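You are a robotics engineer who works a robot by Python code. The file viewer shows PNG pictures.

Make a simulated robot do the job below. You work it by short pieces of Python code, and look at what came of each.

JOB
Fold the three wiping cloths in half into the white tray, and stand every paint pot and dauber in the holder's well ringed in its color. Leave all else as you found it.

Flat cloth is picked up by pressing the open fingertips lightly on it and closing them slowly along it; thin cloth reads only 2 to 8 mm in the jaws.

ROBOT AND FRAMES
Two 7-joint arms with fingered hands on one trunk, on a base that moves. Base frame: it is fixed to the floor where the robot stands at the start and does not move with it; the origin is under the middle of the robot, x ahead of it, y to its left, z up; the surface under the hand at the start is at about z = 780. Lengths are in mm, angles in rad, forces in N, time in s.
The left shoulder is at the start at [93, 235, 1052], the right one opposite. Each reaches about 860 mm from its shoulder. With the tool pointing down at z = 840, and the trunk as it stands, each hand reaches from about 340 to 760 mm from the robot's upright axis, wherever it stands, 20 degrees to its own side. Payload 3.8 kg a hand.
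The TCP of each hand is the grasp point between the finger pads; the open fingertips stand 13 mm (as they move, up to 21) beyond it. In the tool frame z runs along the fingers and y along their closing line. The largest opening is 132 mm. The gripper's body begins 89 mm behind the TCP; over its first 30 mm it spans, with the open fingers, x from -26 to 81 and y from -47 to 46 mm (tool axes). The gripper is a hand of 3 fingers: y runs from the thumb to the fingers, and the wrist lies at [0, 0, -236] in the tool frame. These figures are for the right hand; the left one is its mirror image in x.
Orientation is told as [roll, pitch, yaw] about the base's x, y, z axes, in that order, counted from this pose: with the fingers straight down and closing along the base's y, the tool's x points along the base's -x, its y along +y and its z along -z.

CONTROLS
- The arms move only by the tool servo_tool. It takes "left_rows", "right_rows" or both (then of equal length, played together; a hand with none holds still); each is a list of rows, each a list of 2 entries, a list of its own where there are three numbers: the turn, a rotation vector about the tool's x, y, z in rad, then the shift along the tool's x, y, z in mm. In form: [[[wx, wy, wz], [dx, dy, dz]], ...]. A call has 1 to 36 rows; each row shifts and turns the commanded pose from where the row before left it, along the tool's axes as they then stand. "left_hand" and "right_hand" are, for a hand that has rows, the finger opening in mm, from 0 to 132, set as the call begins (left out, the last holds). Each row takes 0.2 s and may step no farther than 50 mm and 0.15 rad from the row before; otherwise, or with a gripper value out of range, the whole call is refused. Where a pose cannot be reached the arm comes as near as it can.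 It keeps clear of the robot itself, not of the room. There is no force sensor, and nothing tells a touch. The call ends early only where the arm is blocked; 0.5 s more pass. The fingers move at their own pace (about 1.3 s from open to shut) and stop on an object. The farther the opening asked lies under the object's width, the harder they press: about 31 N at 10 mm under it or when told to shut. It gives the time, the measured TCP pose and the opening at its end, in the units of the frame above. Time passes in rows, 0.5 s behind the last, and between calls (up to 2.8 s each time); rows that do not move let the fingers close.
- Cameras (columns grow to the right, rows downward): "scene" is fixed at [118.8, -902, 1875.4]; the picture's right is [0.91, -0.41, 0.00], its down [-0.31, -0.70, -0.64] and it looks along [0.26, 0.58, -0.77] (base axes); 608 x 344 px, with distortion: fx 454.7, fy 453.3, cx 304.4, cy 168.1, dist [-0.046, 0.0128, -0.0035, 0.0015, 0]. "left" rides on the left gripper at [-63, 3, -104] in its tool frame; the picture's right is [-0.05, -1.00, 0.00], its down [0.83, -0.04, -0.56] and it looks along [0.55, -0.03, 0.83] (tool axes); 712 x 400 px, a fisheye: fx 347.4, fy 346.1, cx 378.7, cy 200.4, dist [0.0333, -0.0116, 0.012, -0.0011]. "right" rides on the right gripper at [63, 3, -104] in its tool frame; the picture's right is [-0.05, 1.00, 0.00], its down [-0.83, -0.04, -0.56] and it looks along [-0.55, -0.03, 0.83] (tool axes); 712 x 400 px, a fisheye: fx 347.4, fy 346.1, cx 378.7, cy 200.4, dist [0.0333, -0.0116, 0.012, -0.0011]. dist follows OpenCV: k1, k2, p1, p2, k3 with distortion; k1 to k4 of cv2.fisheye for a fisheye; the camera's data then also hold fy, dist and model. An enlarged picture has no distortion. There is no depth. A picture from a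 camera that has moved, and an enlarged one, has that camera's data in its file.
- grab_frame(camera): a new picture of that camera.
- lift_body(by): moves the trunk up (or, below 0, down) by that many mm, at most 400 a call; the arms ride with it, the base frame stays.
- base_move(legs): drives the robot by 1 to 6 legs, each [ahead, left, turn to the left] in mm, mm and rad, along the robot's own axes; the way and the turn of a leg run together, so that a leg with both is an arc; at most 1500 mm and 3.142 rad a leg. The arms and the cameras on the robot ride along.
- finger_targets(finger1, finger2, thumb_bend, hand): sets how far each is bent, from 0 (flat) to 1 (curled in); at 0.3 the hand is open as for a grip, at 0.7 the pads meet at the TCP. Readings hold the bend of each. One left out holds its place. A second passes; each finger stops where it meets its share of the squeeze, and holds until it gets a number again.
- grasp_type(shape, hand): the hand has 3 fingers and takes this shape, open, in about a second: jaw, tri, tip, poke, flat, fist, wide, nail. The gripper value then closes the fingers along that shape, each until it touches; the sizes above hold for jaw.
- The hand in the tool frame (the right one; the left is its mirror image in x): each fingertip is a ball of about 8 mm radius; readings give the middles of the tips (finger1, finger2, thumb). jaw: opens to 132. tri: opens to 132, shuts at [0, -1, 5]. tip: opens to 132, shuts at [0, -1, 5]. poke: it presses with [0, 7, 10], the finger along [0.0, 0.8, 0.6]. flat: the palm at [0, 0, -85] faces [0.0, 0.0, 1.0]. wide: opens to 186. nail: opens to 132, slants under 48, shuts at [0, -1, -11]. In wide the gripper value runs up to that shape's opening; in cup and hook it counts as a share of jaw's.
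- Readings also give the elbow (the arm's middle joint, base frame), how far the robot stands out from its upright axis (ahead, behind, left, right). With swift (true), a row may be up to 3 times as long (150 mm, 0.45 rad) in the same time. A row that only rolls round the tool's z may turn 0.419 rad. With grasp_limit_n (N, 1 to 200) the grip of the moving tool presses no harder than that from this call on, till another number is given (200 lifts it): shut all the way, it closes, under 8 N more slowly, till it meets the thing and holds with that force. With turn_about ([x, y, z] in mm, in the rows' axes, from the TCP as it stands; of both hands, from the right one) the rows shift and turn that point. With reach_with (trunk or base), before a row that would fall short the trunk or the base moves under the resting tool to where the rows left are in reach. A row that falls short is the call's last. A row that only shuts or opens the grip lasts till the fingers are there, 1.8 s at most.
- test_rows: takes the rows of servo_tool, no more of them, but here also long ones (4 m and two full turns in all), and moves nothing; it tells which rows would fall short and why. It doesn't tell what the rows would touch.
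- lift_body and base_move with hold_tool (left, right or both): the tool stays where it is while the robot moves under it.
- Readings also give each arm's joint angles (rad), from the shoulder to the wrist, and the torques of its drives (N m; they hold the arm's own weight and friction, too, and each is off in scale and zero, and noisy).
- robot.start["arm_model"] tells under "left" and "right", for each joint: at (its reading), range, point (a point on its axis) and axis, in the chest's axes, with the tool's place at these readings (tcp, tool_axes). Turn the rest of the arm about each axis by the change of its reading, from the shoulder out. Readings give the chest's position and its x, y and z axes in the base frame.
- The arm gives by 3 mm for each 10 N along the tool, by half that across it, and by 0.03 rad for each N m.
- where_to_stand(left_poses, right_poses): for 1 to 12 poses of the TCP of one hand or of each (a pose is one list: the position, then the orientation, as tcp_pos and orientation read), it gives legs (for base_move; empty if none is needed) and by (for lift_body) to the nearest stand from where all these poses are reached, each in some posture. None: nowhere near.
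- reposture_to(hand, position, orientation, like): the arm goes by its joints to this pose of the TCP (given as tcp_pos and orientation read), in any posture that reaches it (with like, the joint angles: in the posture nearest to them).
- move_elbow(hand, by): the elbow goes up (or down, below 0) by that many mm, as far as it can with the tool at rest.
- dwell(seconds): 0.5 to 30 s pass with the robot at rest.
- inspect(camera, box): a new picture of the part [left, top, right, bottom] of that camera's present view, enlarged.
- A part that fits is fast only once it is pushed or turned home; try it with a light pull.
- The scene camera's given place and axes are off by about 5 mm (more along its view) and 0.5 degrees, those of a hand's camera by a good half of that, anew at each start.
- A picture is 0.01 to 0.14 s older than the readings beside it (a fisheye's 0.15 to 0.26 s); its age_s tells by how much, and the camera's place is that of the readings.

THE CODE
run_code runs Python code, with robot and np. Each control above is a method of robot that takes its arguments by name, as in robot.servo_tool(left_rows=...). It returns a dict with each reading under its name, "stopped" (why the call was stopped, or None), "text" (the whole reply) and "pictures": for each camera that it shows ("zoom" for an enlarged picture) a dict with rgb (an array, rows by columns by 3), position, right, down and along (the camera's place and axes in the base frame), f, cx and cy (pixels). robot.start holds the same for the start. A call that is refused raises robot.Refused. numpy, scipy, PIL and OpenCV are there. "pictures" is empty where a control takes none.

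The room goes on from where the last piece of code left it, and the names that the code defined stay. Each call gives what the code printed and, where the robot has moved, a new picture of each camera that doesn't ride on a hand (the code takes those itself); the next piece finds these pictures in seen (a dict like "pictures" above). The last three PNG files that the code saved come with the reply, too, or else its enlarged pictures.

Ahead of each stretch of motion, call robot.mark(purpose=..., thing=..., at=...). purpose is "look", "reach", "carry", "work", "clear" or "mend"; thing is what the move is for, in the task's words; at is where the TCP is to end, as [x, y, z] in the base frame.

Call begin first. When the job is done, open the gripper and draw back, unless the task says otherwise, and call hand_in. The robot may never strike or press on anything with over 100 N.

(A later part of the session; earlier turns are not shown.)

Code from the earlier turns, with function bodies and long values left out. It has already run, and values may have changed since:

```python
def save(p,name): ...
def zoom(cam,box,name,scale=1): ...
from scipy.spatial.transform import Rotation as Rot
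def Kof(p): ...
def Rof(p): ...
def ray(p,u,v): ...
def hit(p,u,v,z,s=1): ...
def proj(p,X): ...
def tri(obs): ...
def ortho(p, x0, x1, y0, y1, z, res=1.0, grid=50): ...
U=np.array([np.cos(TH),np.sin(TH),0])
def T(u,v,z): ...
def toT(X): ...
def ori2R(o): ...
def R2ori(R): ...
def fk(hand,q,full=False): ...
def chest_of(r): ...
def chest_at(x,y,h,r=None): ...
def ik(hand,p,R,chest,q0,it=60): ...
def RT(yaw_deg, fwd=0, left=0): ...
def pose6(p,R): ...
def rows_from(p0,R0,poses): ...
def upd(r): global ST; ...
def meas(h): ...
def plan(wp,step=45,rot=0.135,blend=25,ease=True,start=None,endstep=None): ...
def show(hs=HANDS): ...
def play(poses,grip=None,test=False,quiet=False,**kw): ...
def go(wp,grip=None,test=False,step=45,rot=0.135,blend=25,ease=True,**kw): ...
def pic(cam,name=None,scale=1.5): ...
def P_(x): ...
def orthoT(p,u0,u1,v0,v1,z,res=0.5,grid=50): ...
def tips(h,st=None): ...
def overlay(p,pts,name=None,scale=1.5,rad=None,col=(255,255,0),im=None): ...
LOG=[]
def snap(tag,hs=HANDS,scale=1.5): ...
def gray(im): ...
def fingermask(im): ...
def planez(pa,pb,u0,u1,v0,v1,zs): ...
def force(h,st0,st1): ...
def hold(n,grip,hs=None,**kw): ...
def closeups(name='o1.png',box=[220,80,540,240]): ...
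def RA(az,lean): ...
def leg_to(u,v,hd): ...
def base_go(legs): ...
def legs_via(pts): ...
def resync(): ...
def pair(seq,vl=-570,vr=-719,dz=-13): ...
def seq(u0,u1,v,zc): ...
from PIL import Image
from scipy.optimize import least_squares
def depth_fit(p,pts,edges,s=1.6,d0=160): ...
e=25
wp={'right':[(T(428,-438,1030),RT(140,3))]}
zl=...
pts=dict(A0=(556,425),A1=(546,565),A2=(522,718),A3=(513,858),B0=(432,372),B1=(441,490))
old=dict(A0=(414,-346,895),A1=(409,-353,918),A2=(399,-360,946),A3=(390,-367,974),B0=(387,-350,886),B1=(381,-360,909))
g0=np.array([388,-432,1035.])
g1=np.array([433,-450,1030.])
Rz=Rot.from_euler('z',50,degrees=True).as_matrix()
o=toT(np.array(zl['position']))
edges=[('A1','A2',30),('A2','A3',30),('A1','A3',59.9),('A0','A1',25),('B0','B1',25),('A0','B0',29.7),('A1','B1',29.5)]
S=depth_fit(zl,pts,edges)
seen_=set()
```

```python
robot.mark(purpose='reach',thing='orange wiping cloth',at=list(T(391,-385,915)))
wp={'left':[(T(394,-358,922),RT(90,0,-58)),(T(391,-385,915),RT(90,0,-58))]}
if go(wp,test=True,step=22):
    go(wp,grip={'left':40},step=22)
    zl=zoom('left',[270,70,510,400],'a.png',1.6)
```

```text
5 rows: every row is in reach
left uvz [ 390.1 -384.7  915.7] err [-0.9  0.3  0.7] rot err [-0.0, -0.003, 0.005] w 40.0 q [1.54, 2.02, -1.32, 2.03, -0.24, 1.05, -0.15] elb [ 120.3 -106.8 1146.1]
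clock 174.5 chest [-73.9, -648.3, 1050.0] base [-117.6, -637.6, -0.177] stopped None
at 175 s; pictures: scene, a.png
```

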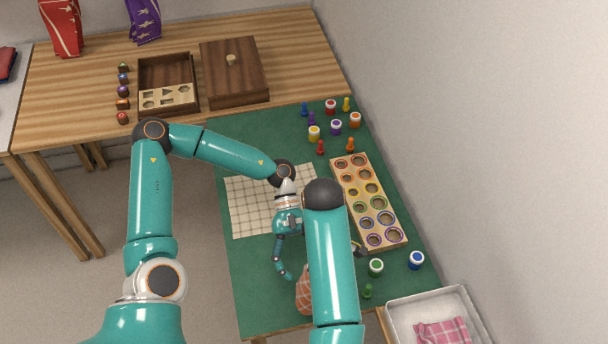

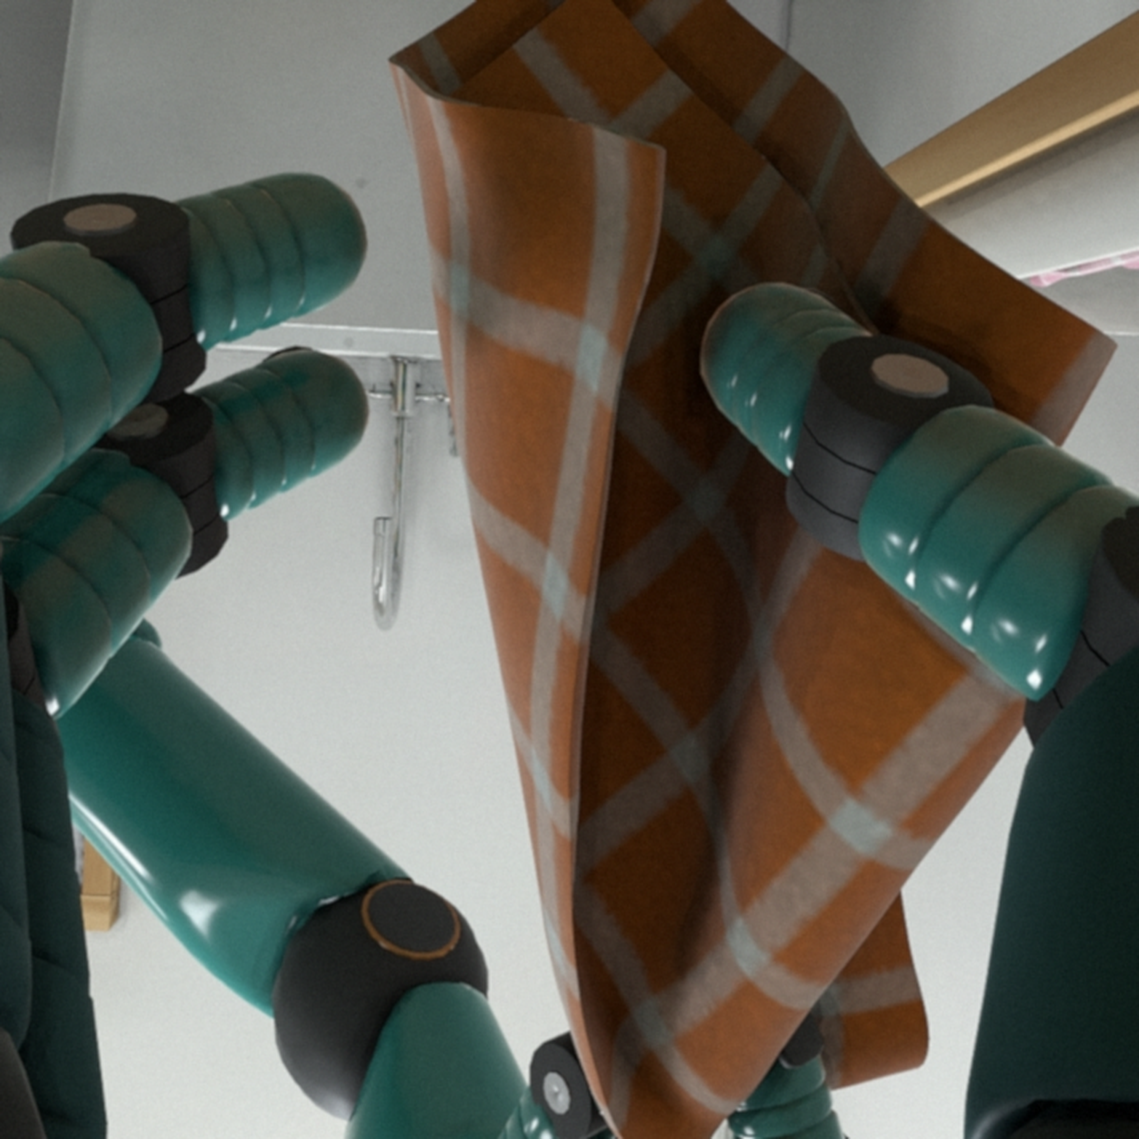

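```python
hold(8,{'left':0},grasp_limit_n=7.5)
zl=zoom('left',[270,70,510,400],'a.png',1.4)
```

```text
left uvz [ 390.4 -384.8  915.8] err [-0.6  0.2  0.8] rot err [-0.002, -0.002, 0.004] w 0.0 q [1.54, 2.02, -1.32, 2.03, -0.24, 1.05, -0.15] elb [ 120.3 -106.8 1146.1]
clock 177.6 chest [-73.8, -648.3, 1050.0] base [-117.6, -637.6, -0.177] stopped None
at 178 s; pictures: scene, a.png
```

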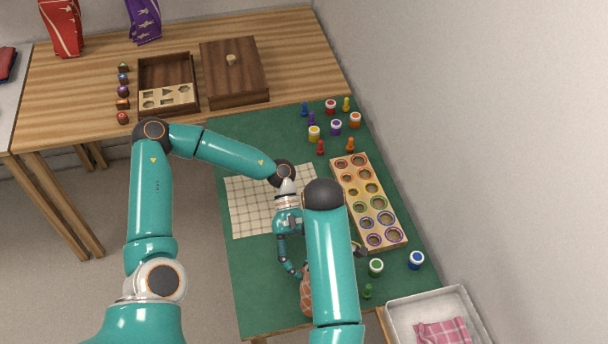

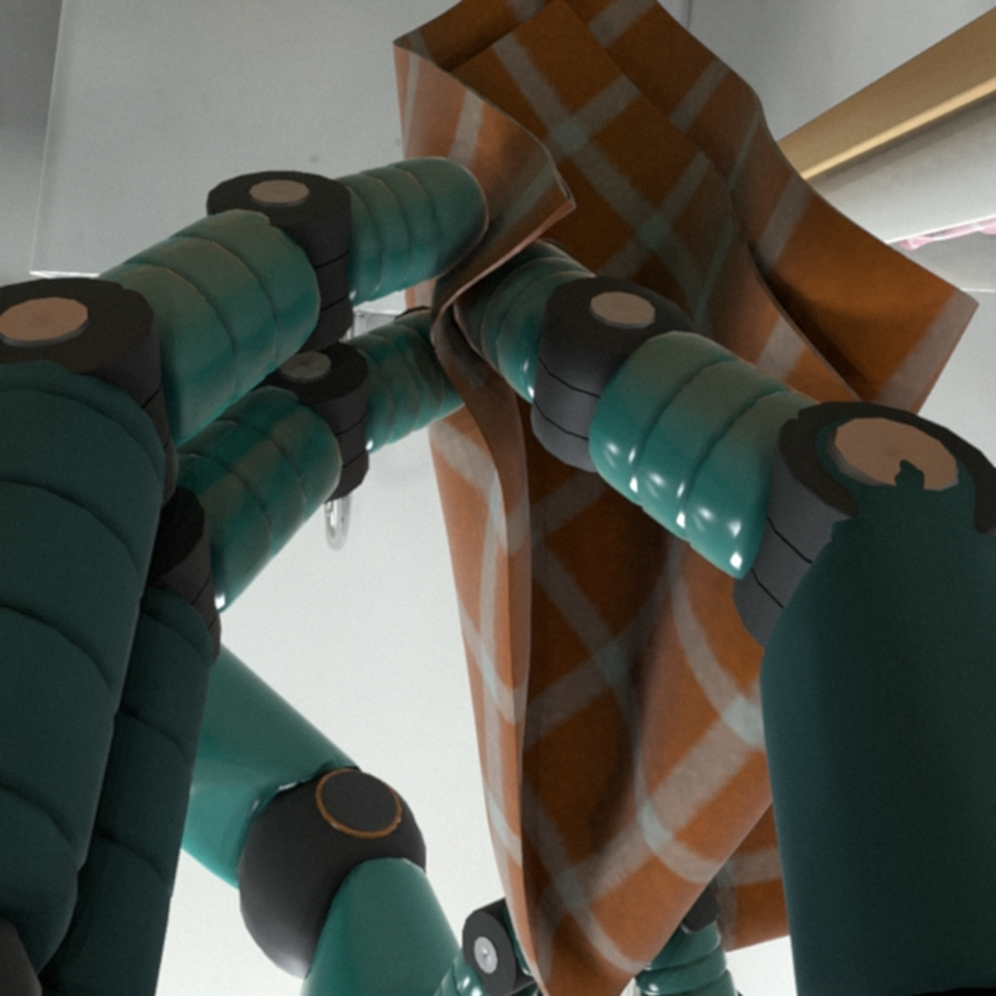

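```python
robot.mark(purpose='carry',thing='orange wiping cloth',at=list(T(490,-570,1020)))
wp={'left':[(T(420,-450,985),RT(90,4,-20)),(T(490,-570,1020),RT(90,12))],
    'right':[(T(432,-562,1028),RT(105,5)),(T(484,-710,1012),RT(90,12))]}
if go(wp,test=True,step=36):
    go(wp,step=36)
    snap('o7',['left','right'])
    zoom('scene',[300,200,500,344],'a.png',1.3)
```

```text
11 rows: every row is in reach
left uvz [ 489.9 -570.4 1021.2] err [-0.1 -0.4  1.2] rot err [-0.0, -0.002, 0.003] w 0.0 q [2.31, 1.0, -1.17, 1.82, -1.37, 1.75, 1.36] elb [ 366.1 -291.2 1174.9]
right uvz [ 483.1 -710.  1012.6] err [-0.9  0.   0.6] rot err [-0.004, -0.003, -0.004] w 0.0 q [2.33, 0.97, -1.2, 1.84, 1.77, -1.73, -1.72] elb [ 373.6 -995.5 1177.9]
clock 180.4 chest [-73.8, -648.1, 1050.1] base [-117.6, -637.6, -0.177] stopped None
at 181 s; pictures: scene, l_o7.png, r_o7.png, a.png
```

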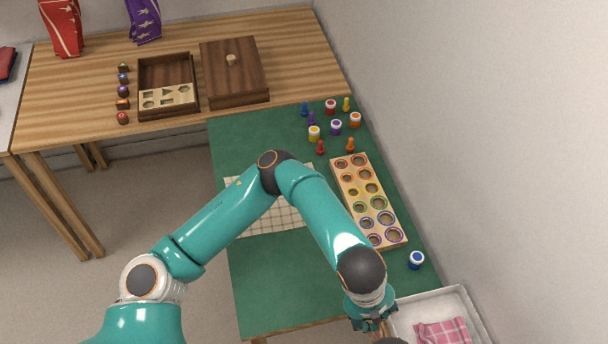

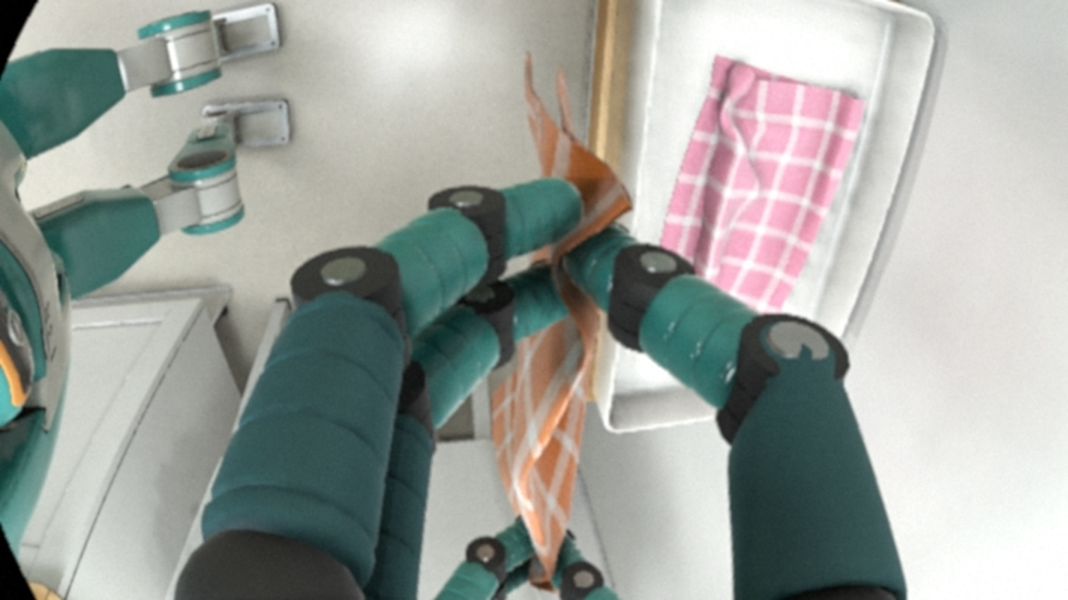

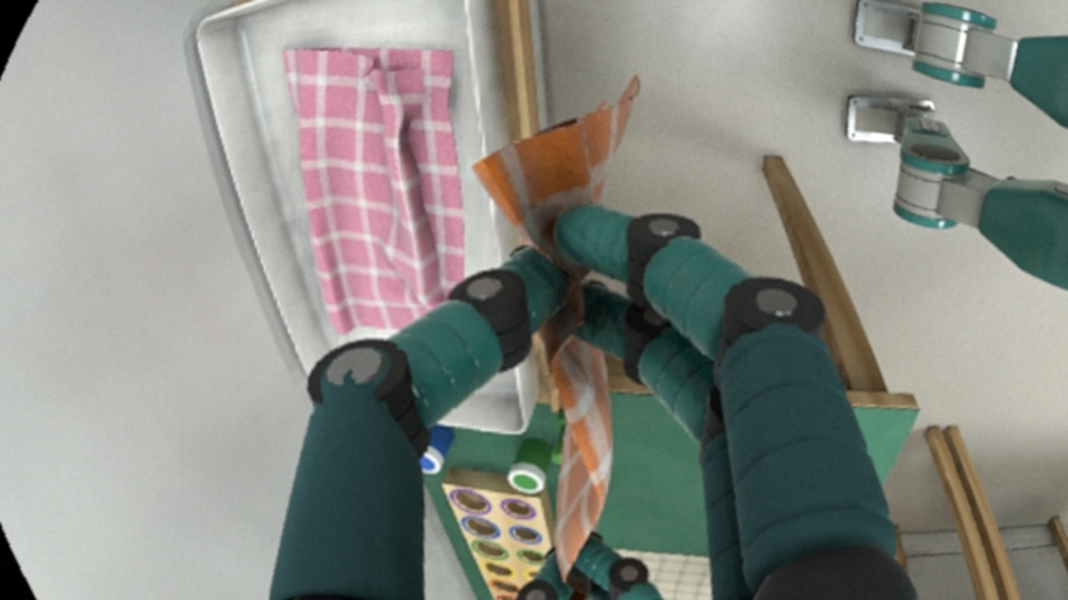

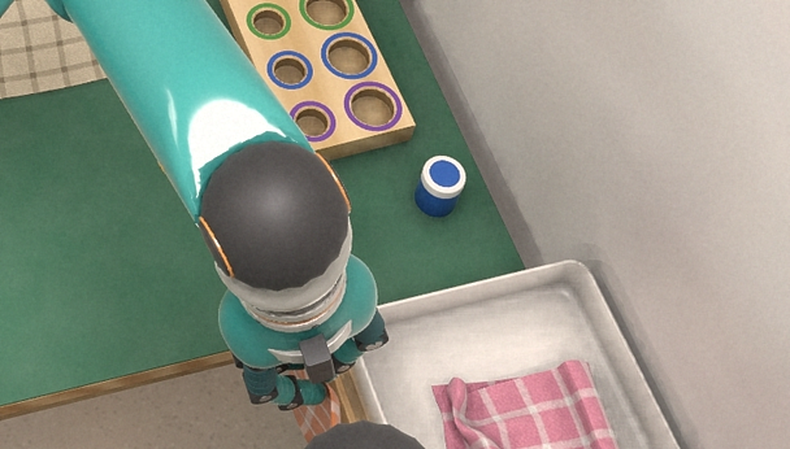

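```python
zl=zoom('left',[250,10,510,400],'a.png',1.6)
zr=zoom('right',[250,20,510,400],'b.png',1.6)
```

```text
at 181 s; pictures: a.png, b.png
```

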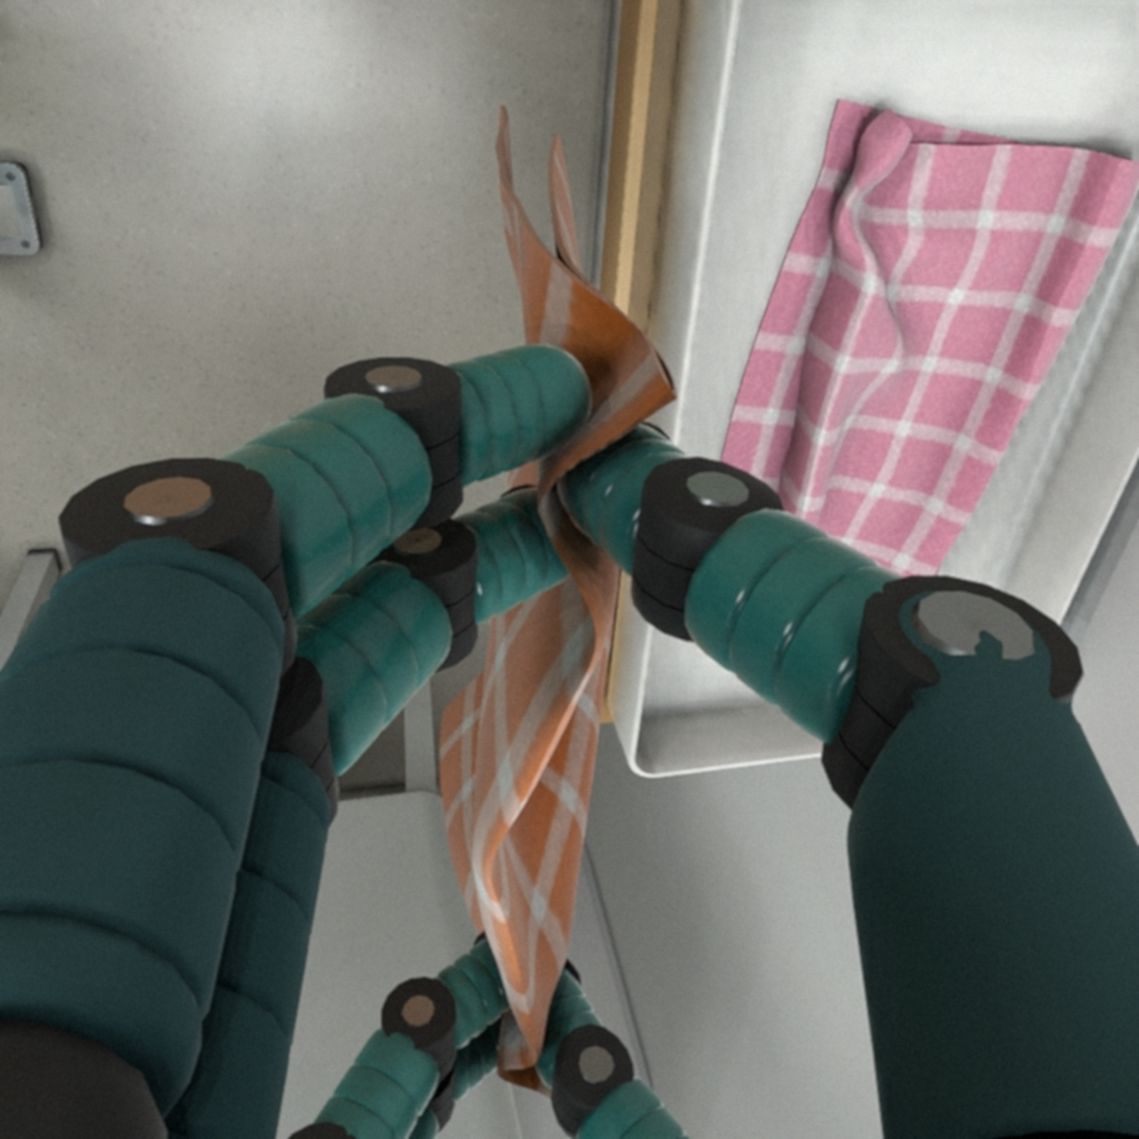

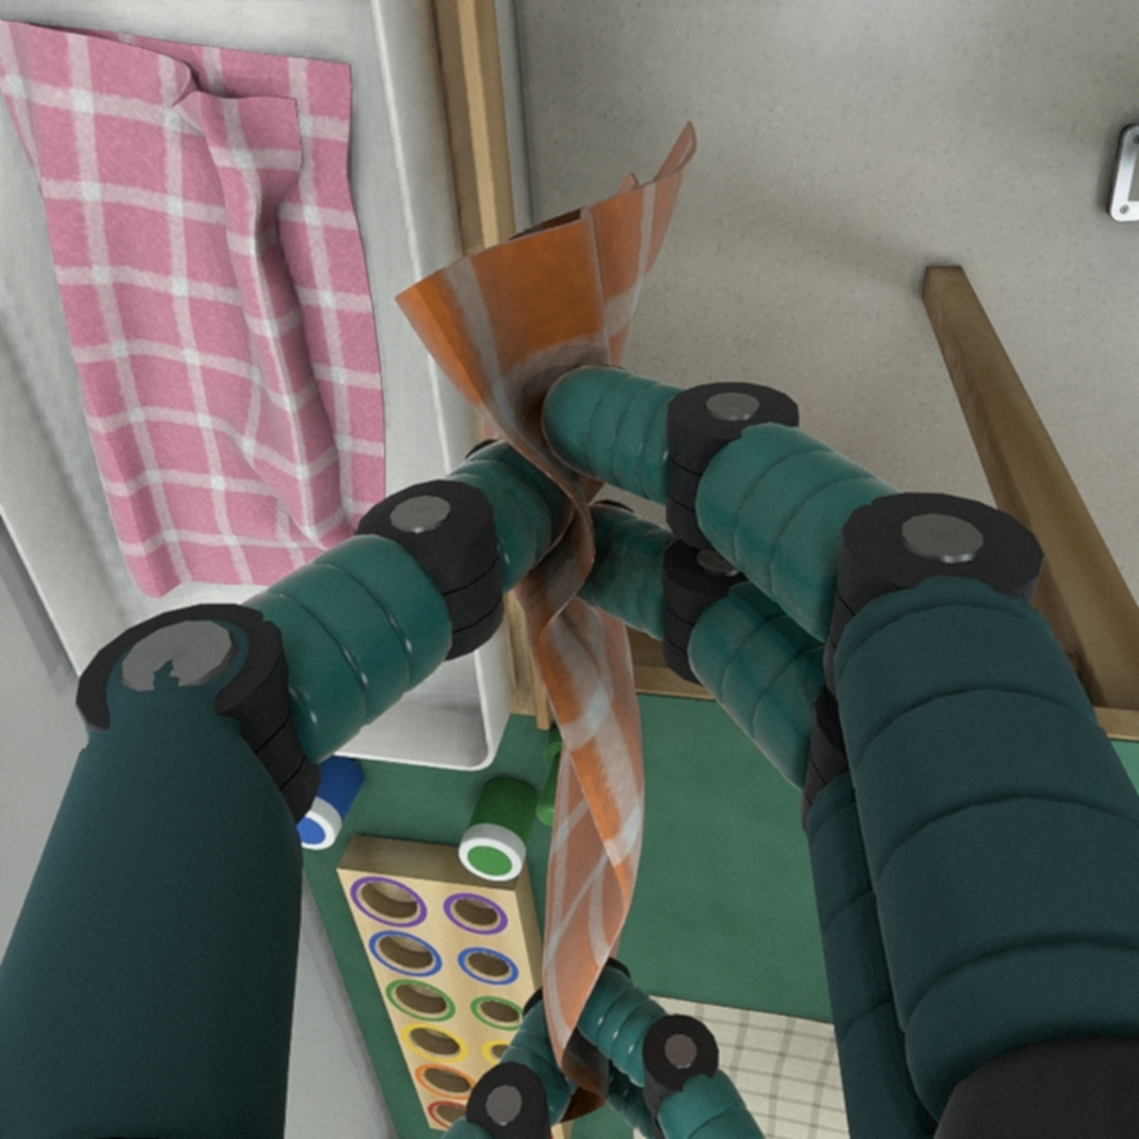

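```python
robot.mark(purpose='carry',thing='orange wiping cloth',at=list(T(728,-560,975)))
wp=pair([(640,1015,30),(728,975,38)],vl=-560,vr=-707,dz=-6)
wp['right']=[(p-5*U,R) for p,R in wp['right']]
if go(wp,test=True,step=[36,26]):
    go(wp,step=[36,26])
    snap('o8',['left','right'])
    zoom('scene',[360,240,500,344],'a.png',1.3)
```

```text
10 rows: every row is in reach
left uvz [ 728.1 -560.1  975.7] err [ 0.1 -0.1  0.7] rot err [0.002, -0.0, -0.002] w 0.0 q [2.17, 0.84, -1.31, 1.34, -1.95, 1.32, 1.03] elb [ 395.7 -329.4 1124. ]
right uvz [ 722.7 -706.8  969.3] err [-0.3  0.2  0.3] rot err [-0.0, -0.002, 0.0] w 0.0 q [2.21, 0.79, -1.37, 1.34, 1.2, -1.31, -2.04] elb [ 403.7 -949.3 1130. ]
clock 183.8 chest [-73.7, -648.4, 1049.7] base [-117.6, -637.6, -0.177] stopped None
at 184 s; pictures: scene, l_o8.png, r_o8.png, a.png
```

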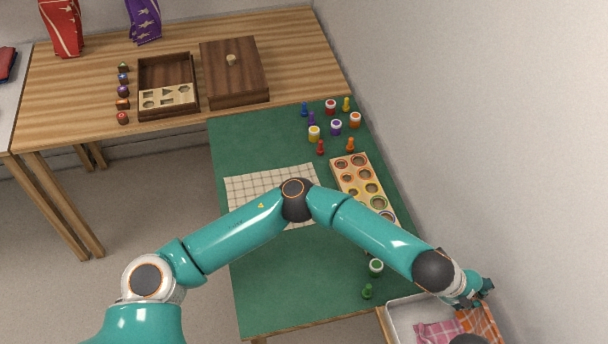

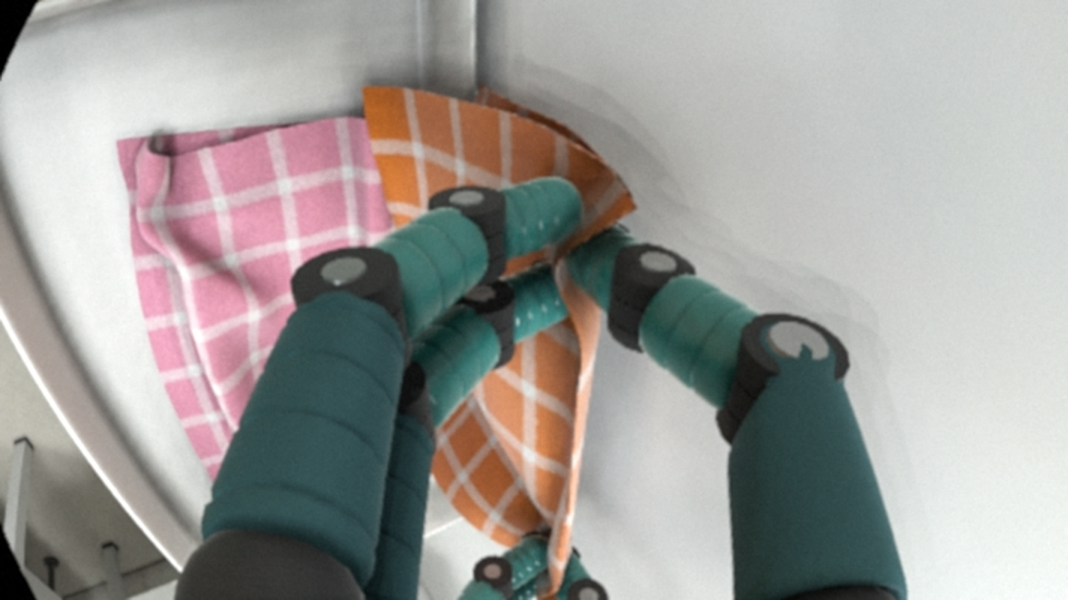

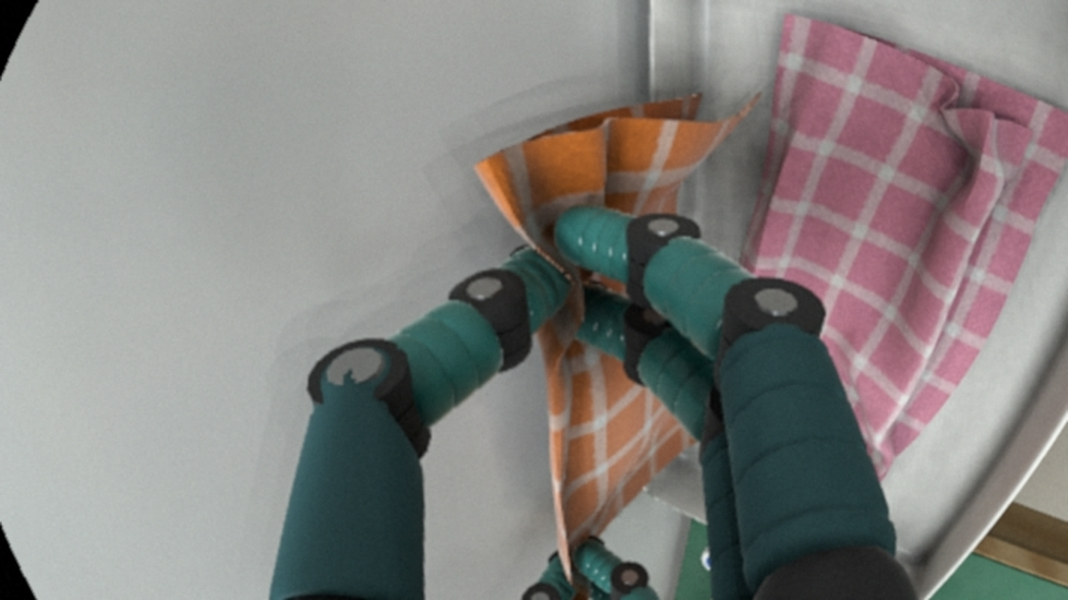

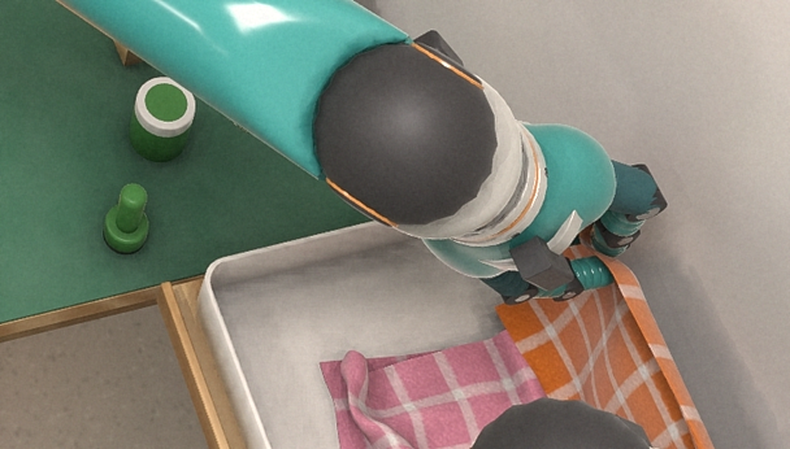

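```python
pl,pr=LOG[-2],LOG[-1]
zs=zoom('scene',[360,240,500,344],'a.png',1.3)
X,e=tri([(pl,363,86,1.5),(zs,498,306,1.3)]); print('near-left',np.round(toT(X)),e)
for nm,p,px in (('NL',pl,(363,86)),('FL',pl,(478,88)),('NR',pr,(760,91)),('FR',pr,(701,93))):
    print(nm,[np.round(toT(hit(p,*px,z,1.5))).tolist() for z in (830,845,860,875)])
zl=zoom('left',[220,20,440,160],'a.png',1.4)
zr=zoom('right',[300,20,540,160],'b.png',1.4)
```

```text
near-left [ 729. -537.  826.] [1.1, 1.1]
NL [[726.0, -536.0, 830.0], [722.0, -534.0, 845.0], [717.0, -531.0, 860.0], [713.0, -528.0, 875.0]]
FL [[783.0, -545.0, 830.0], [775.0, -542.0, 845.0], [767.0, -538.0, 860.0], [759.0, -535.0, 875.0]]
NR [[728.0, -729.0, 830.0], [723.0, -732.0, 845.0], [718.0, -734.0, 860.0], [713.0, -737.0, 875.0]]
FR [[756.0, -724.0, 830.0], [749.0, -727.0, 845.0], [742.0, -730.0, 860.0], [736.0, -733.0, 875.0]]
at 184 s; pictures: a.png, b.png
```

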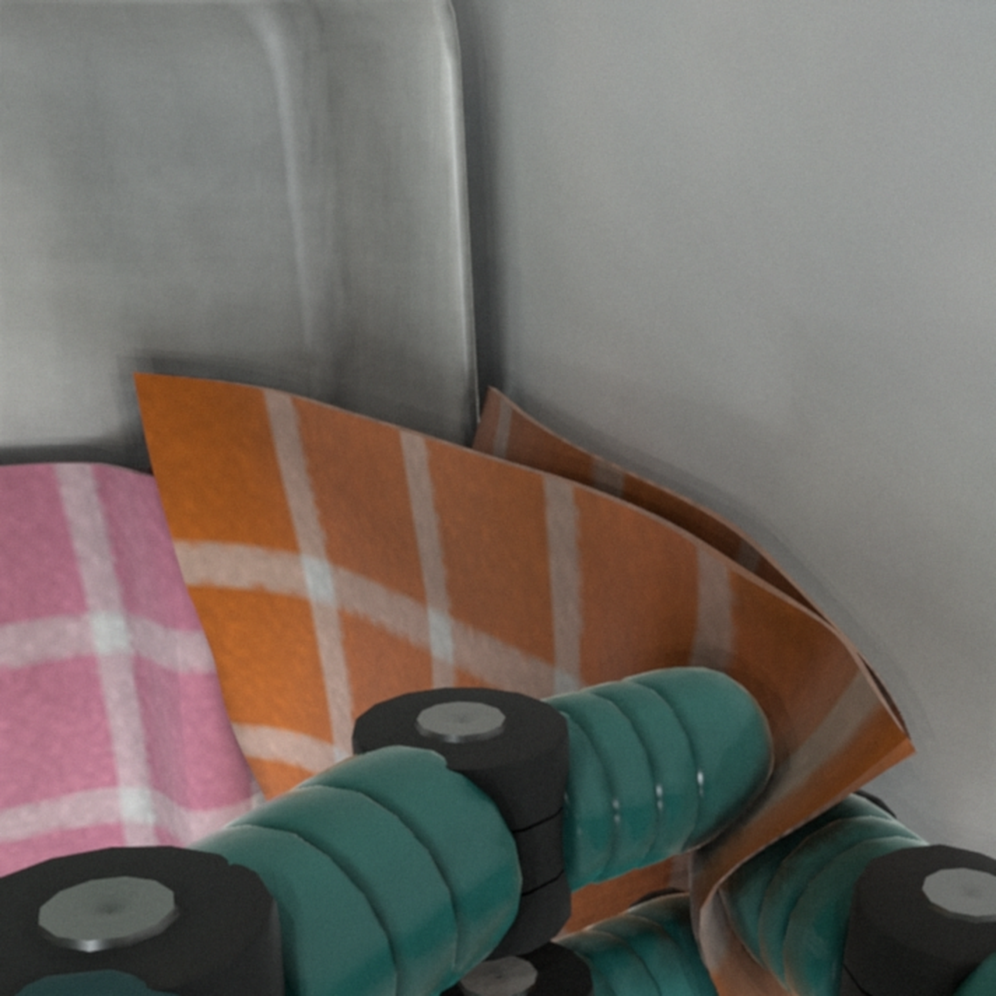

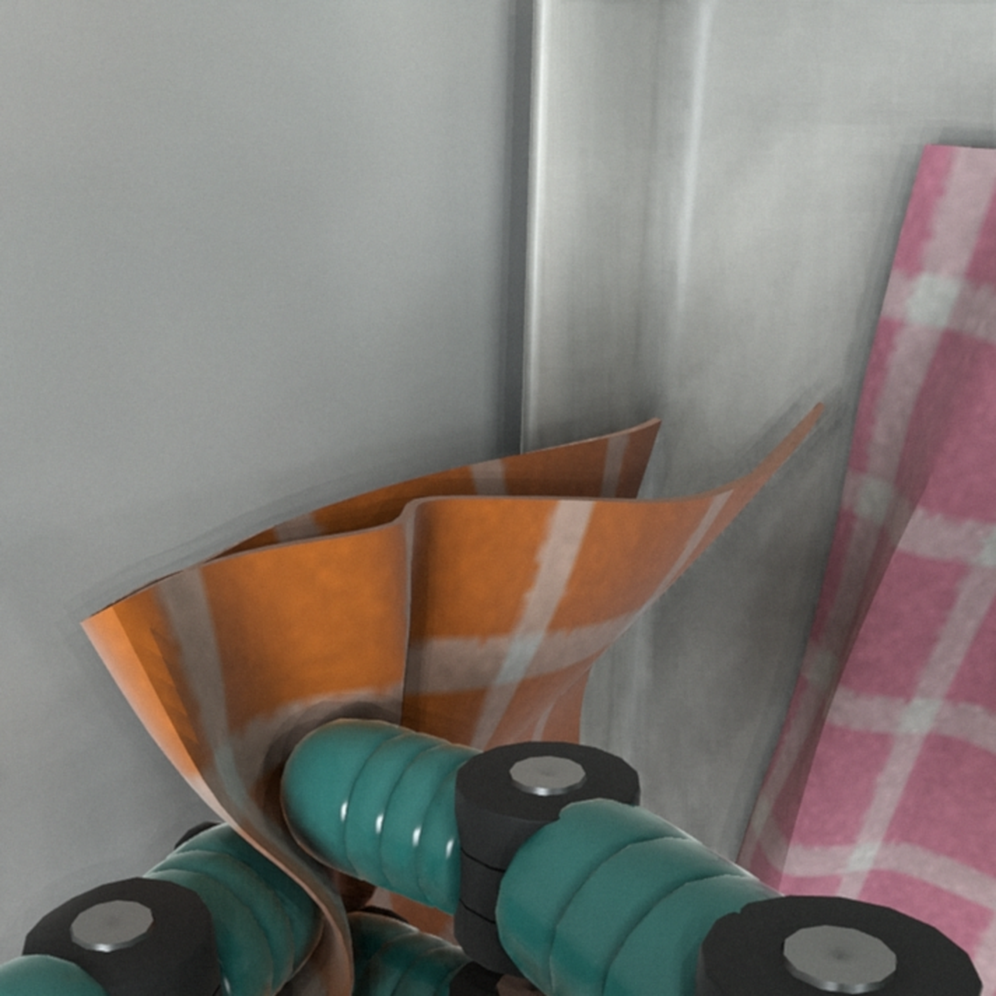

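```python
robot.mark(purpose='work',thing='orange wiping cloth',at=list(T(620,-560,860)))
wp=pair([(703,968,36),(660,916,26),(620,860,10)],vl=-560,vr=-707,dz=-6)
wp['right']=[(p-5*U,R) for p,R in wp['right']]
if go(wp,test=True,step=20):
    go(wp,step=20,blend=12)
    snap('o9',['left','right'])
    zoom('scene',[360,240,500,344],'a.png',1.3)
```

```text
10 rows: every row is in reach
left uvz [ 620.  -560.1  860.6] err [ 0.  -0.1  0.6] rot err [-0.004, -0.001, -0.002] w 0.0 q [2.04, 0.84, -1.32, 1.42, -1.63, 1.49, 1.03] elb [ 398.9 -320.7 1086.1]
right uvz [ 615.1 -707.4  854.5] err [ 0.1 -0.4  0.5] rot err [-0.002, -0.002, 0.001] w 0.0 q [2.07, 0.78, -1.36, 1.4, 1.52, -1.48, -2.05] elb [ 408.1 -956.7 1089. ]
clock 186.4 chest [-74.0, -648.1, 1051.1] base [-117.6, -637.6, -0.177] stopped None
at 186 s; pictures: scene, l_o9.png, r_o9.png, a.png
```

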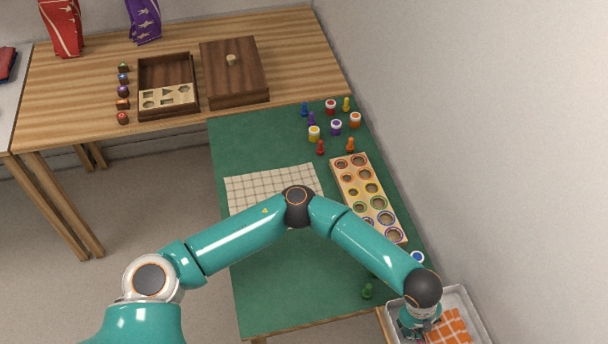

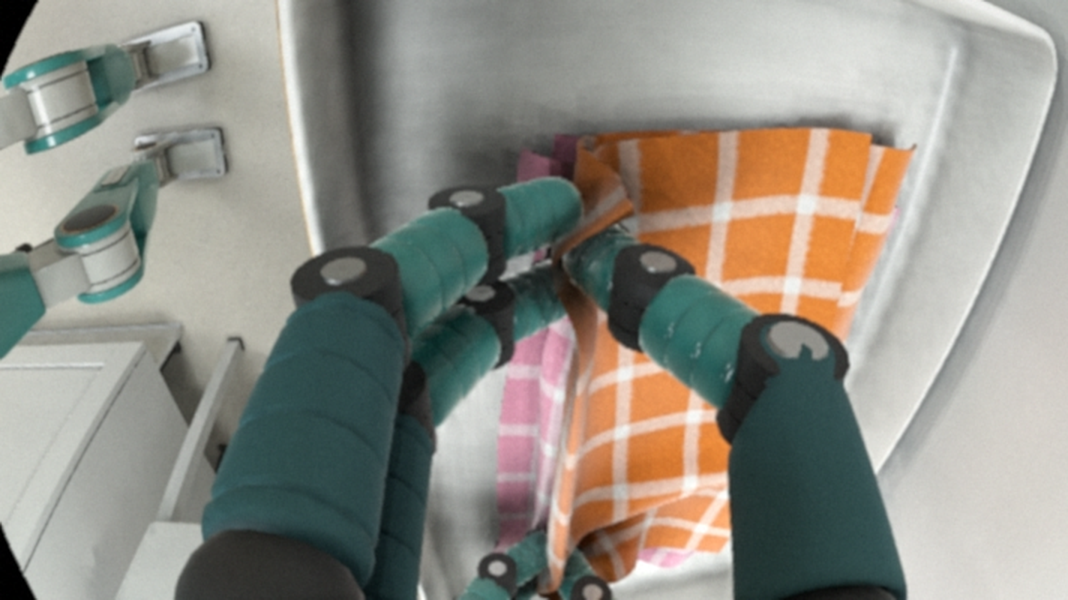

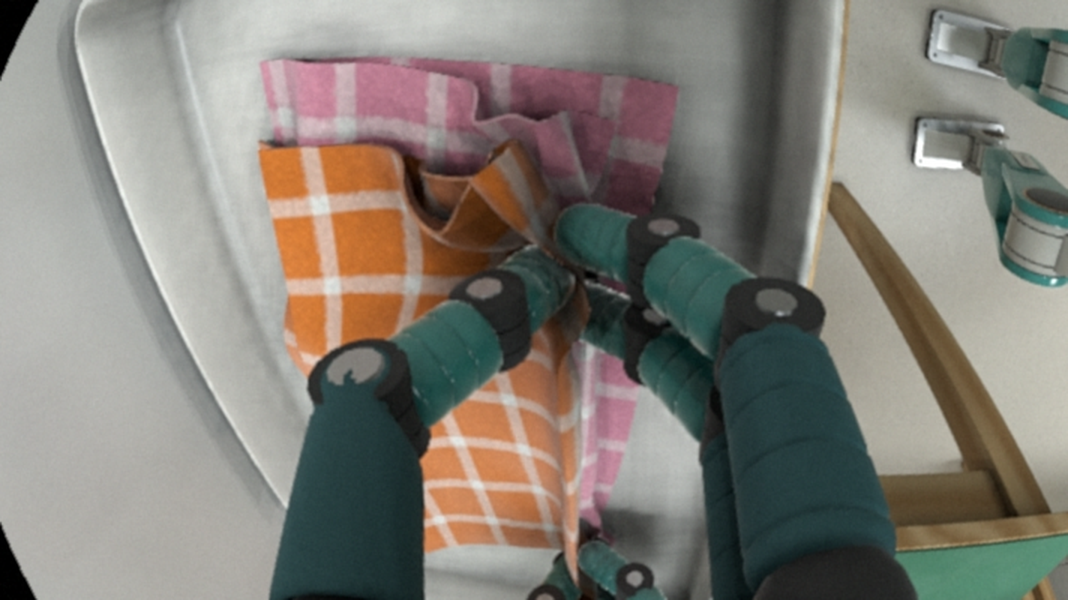

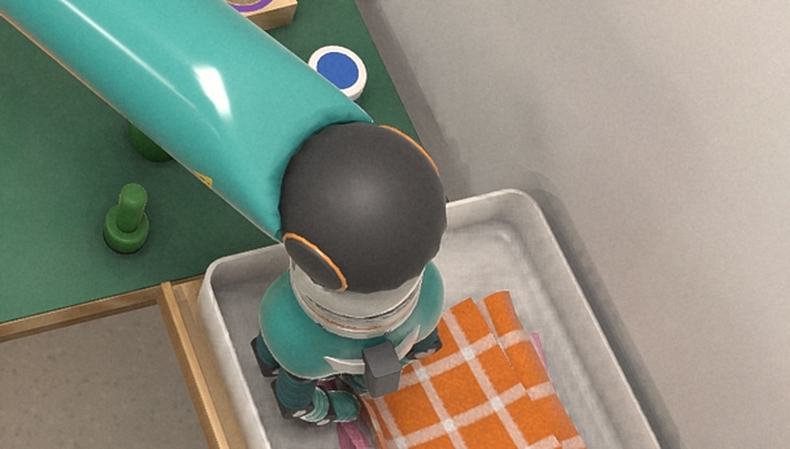

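```python
pl,pr=LOG[-2],LOG[-1]
a=orthoT(pl,550,790,-800,-490,822,res=0.4,grid=20); b=orthoT(pr,550,790,-800,-490,817,res=0.4,grid=20)
Image.fromarray(np.hstack([a,b])).save('oR.png')
zr=zoom('right',[160,20,480,260],'b.png',1.6)
zl=zoom('left',[300,280,500,400],'a.png',1.4)
print('rim L',np.round(toT(hit(pl,300,150,856,1.5))),np.round(toT(hit(pl,312,240,856,1.5))),'rim R',np.round(toT(hit(pr,828,150,852,1.5))),np.round(toT(hit(pr,812,260,852,1.5))))
```

```text
rim L [ 561. -527.  856.] [ 560. -549.  856.] rim R [ 561. -740.  852.] [ 560. -714.  852.]
at 186 s; pictures: oR.png, b.png, a.png
```

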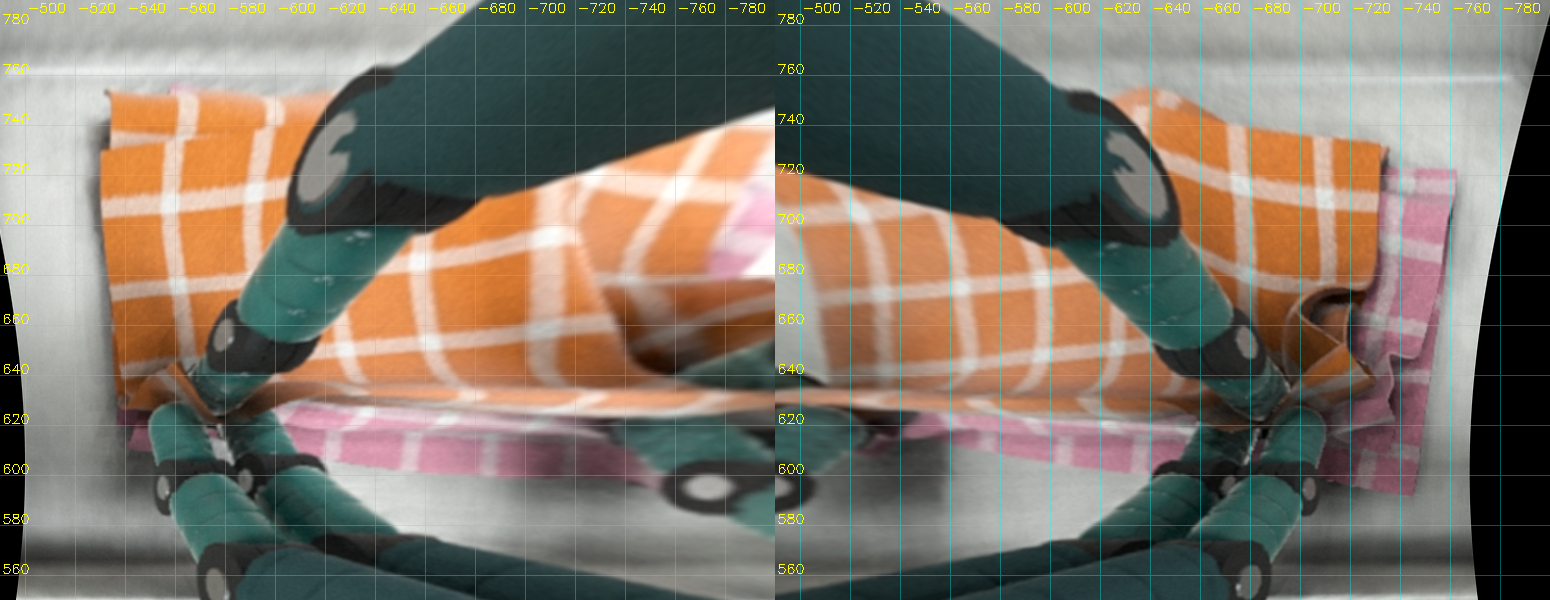

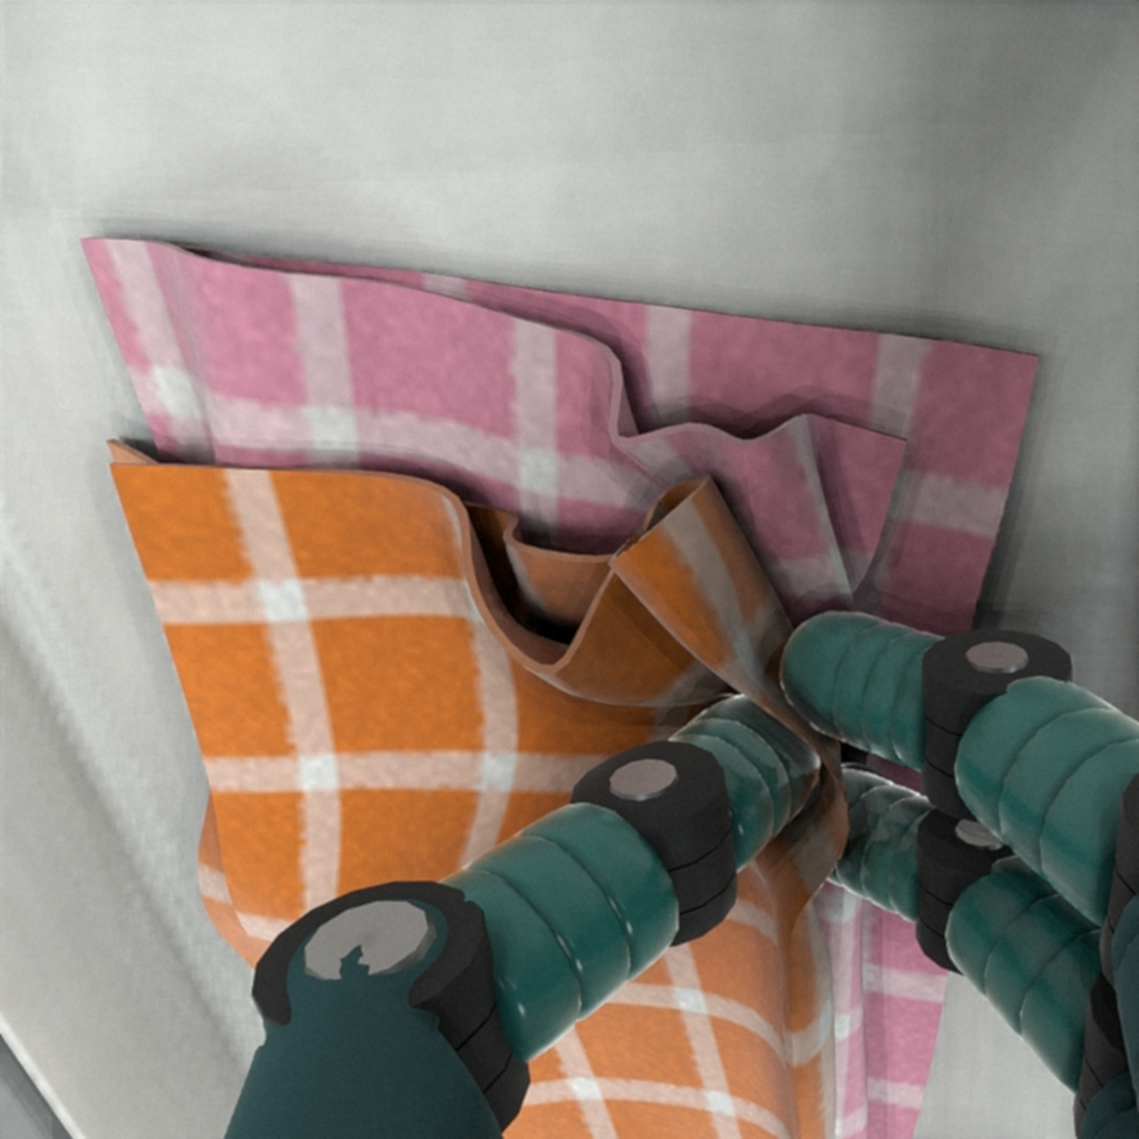

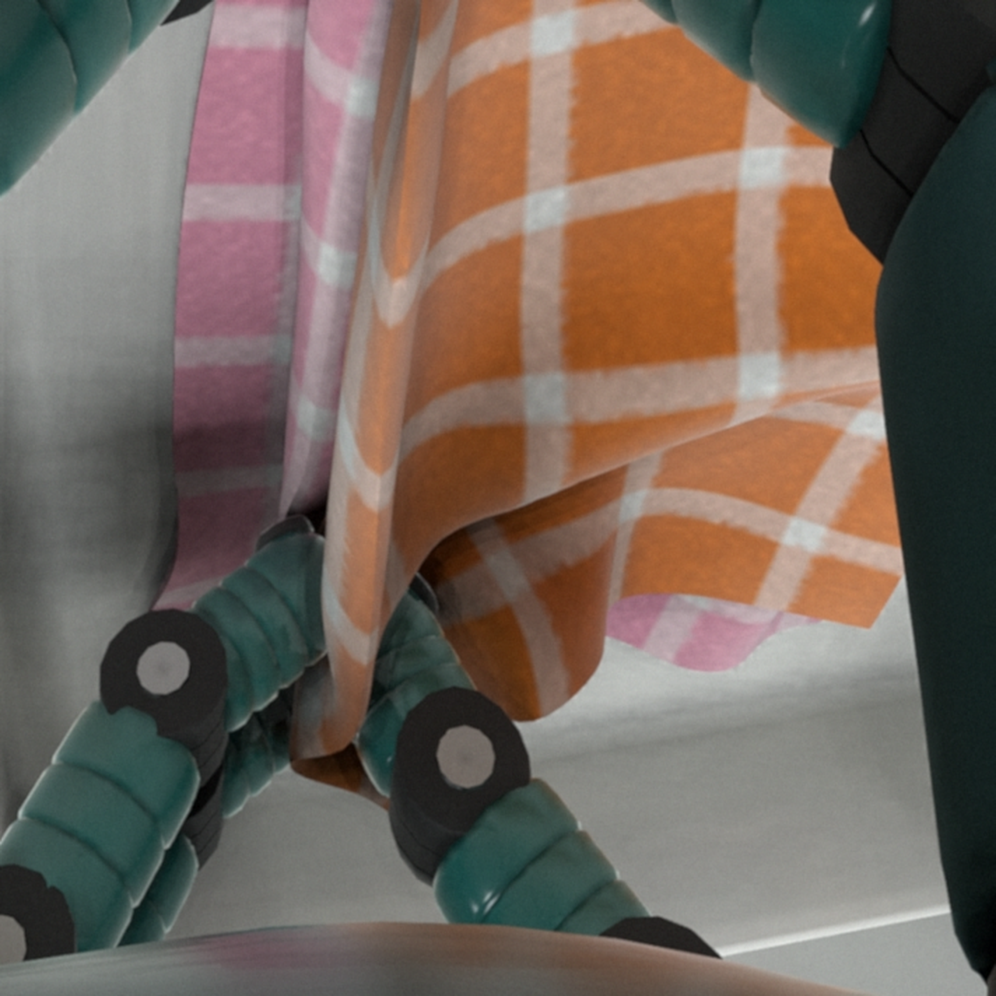

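```python
robot.mark(purpose='work',thing='orange wiping cloth',at=list(T(597,-711,866)))
wp={'right':[(T(597,-711,866),RT(90,10))],'left':[(T(615,-560,862),RT(90,10))]}
go(wp,step=12)
snap('o10',['left','right'])
```

```text
right uvz [ 597.1 -711.3  866.4] err [ 0.1 -0.3  0.4] rot err [-0.002, -0.002, 0.001] w 0.0 q [2.08, 0.82, -1.34, 1.5, 1.53, -1.5, -2.0] elb [ 404.3 -968.4 1095. ]
left uvz [ 615.4 -560.8  862.8] err [ 0.4 -0.8  0.8] rot err [-0.005, -0.001, -0.002] w 0.0 q [2.04, 0.85, -1.32, 1.44, -1.63, 1.49, 1.04] elb [ 397.5 -318.  1087.9]
clock 187.6 chest [-73.9, -648.2, 1051.0] base [-117.6, -637.6, -0.177] stopped None
at 188 s; pictures: scene, l_o10.png, r_o10.png
```

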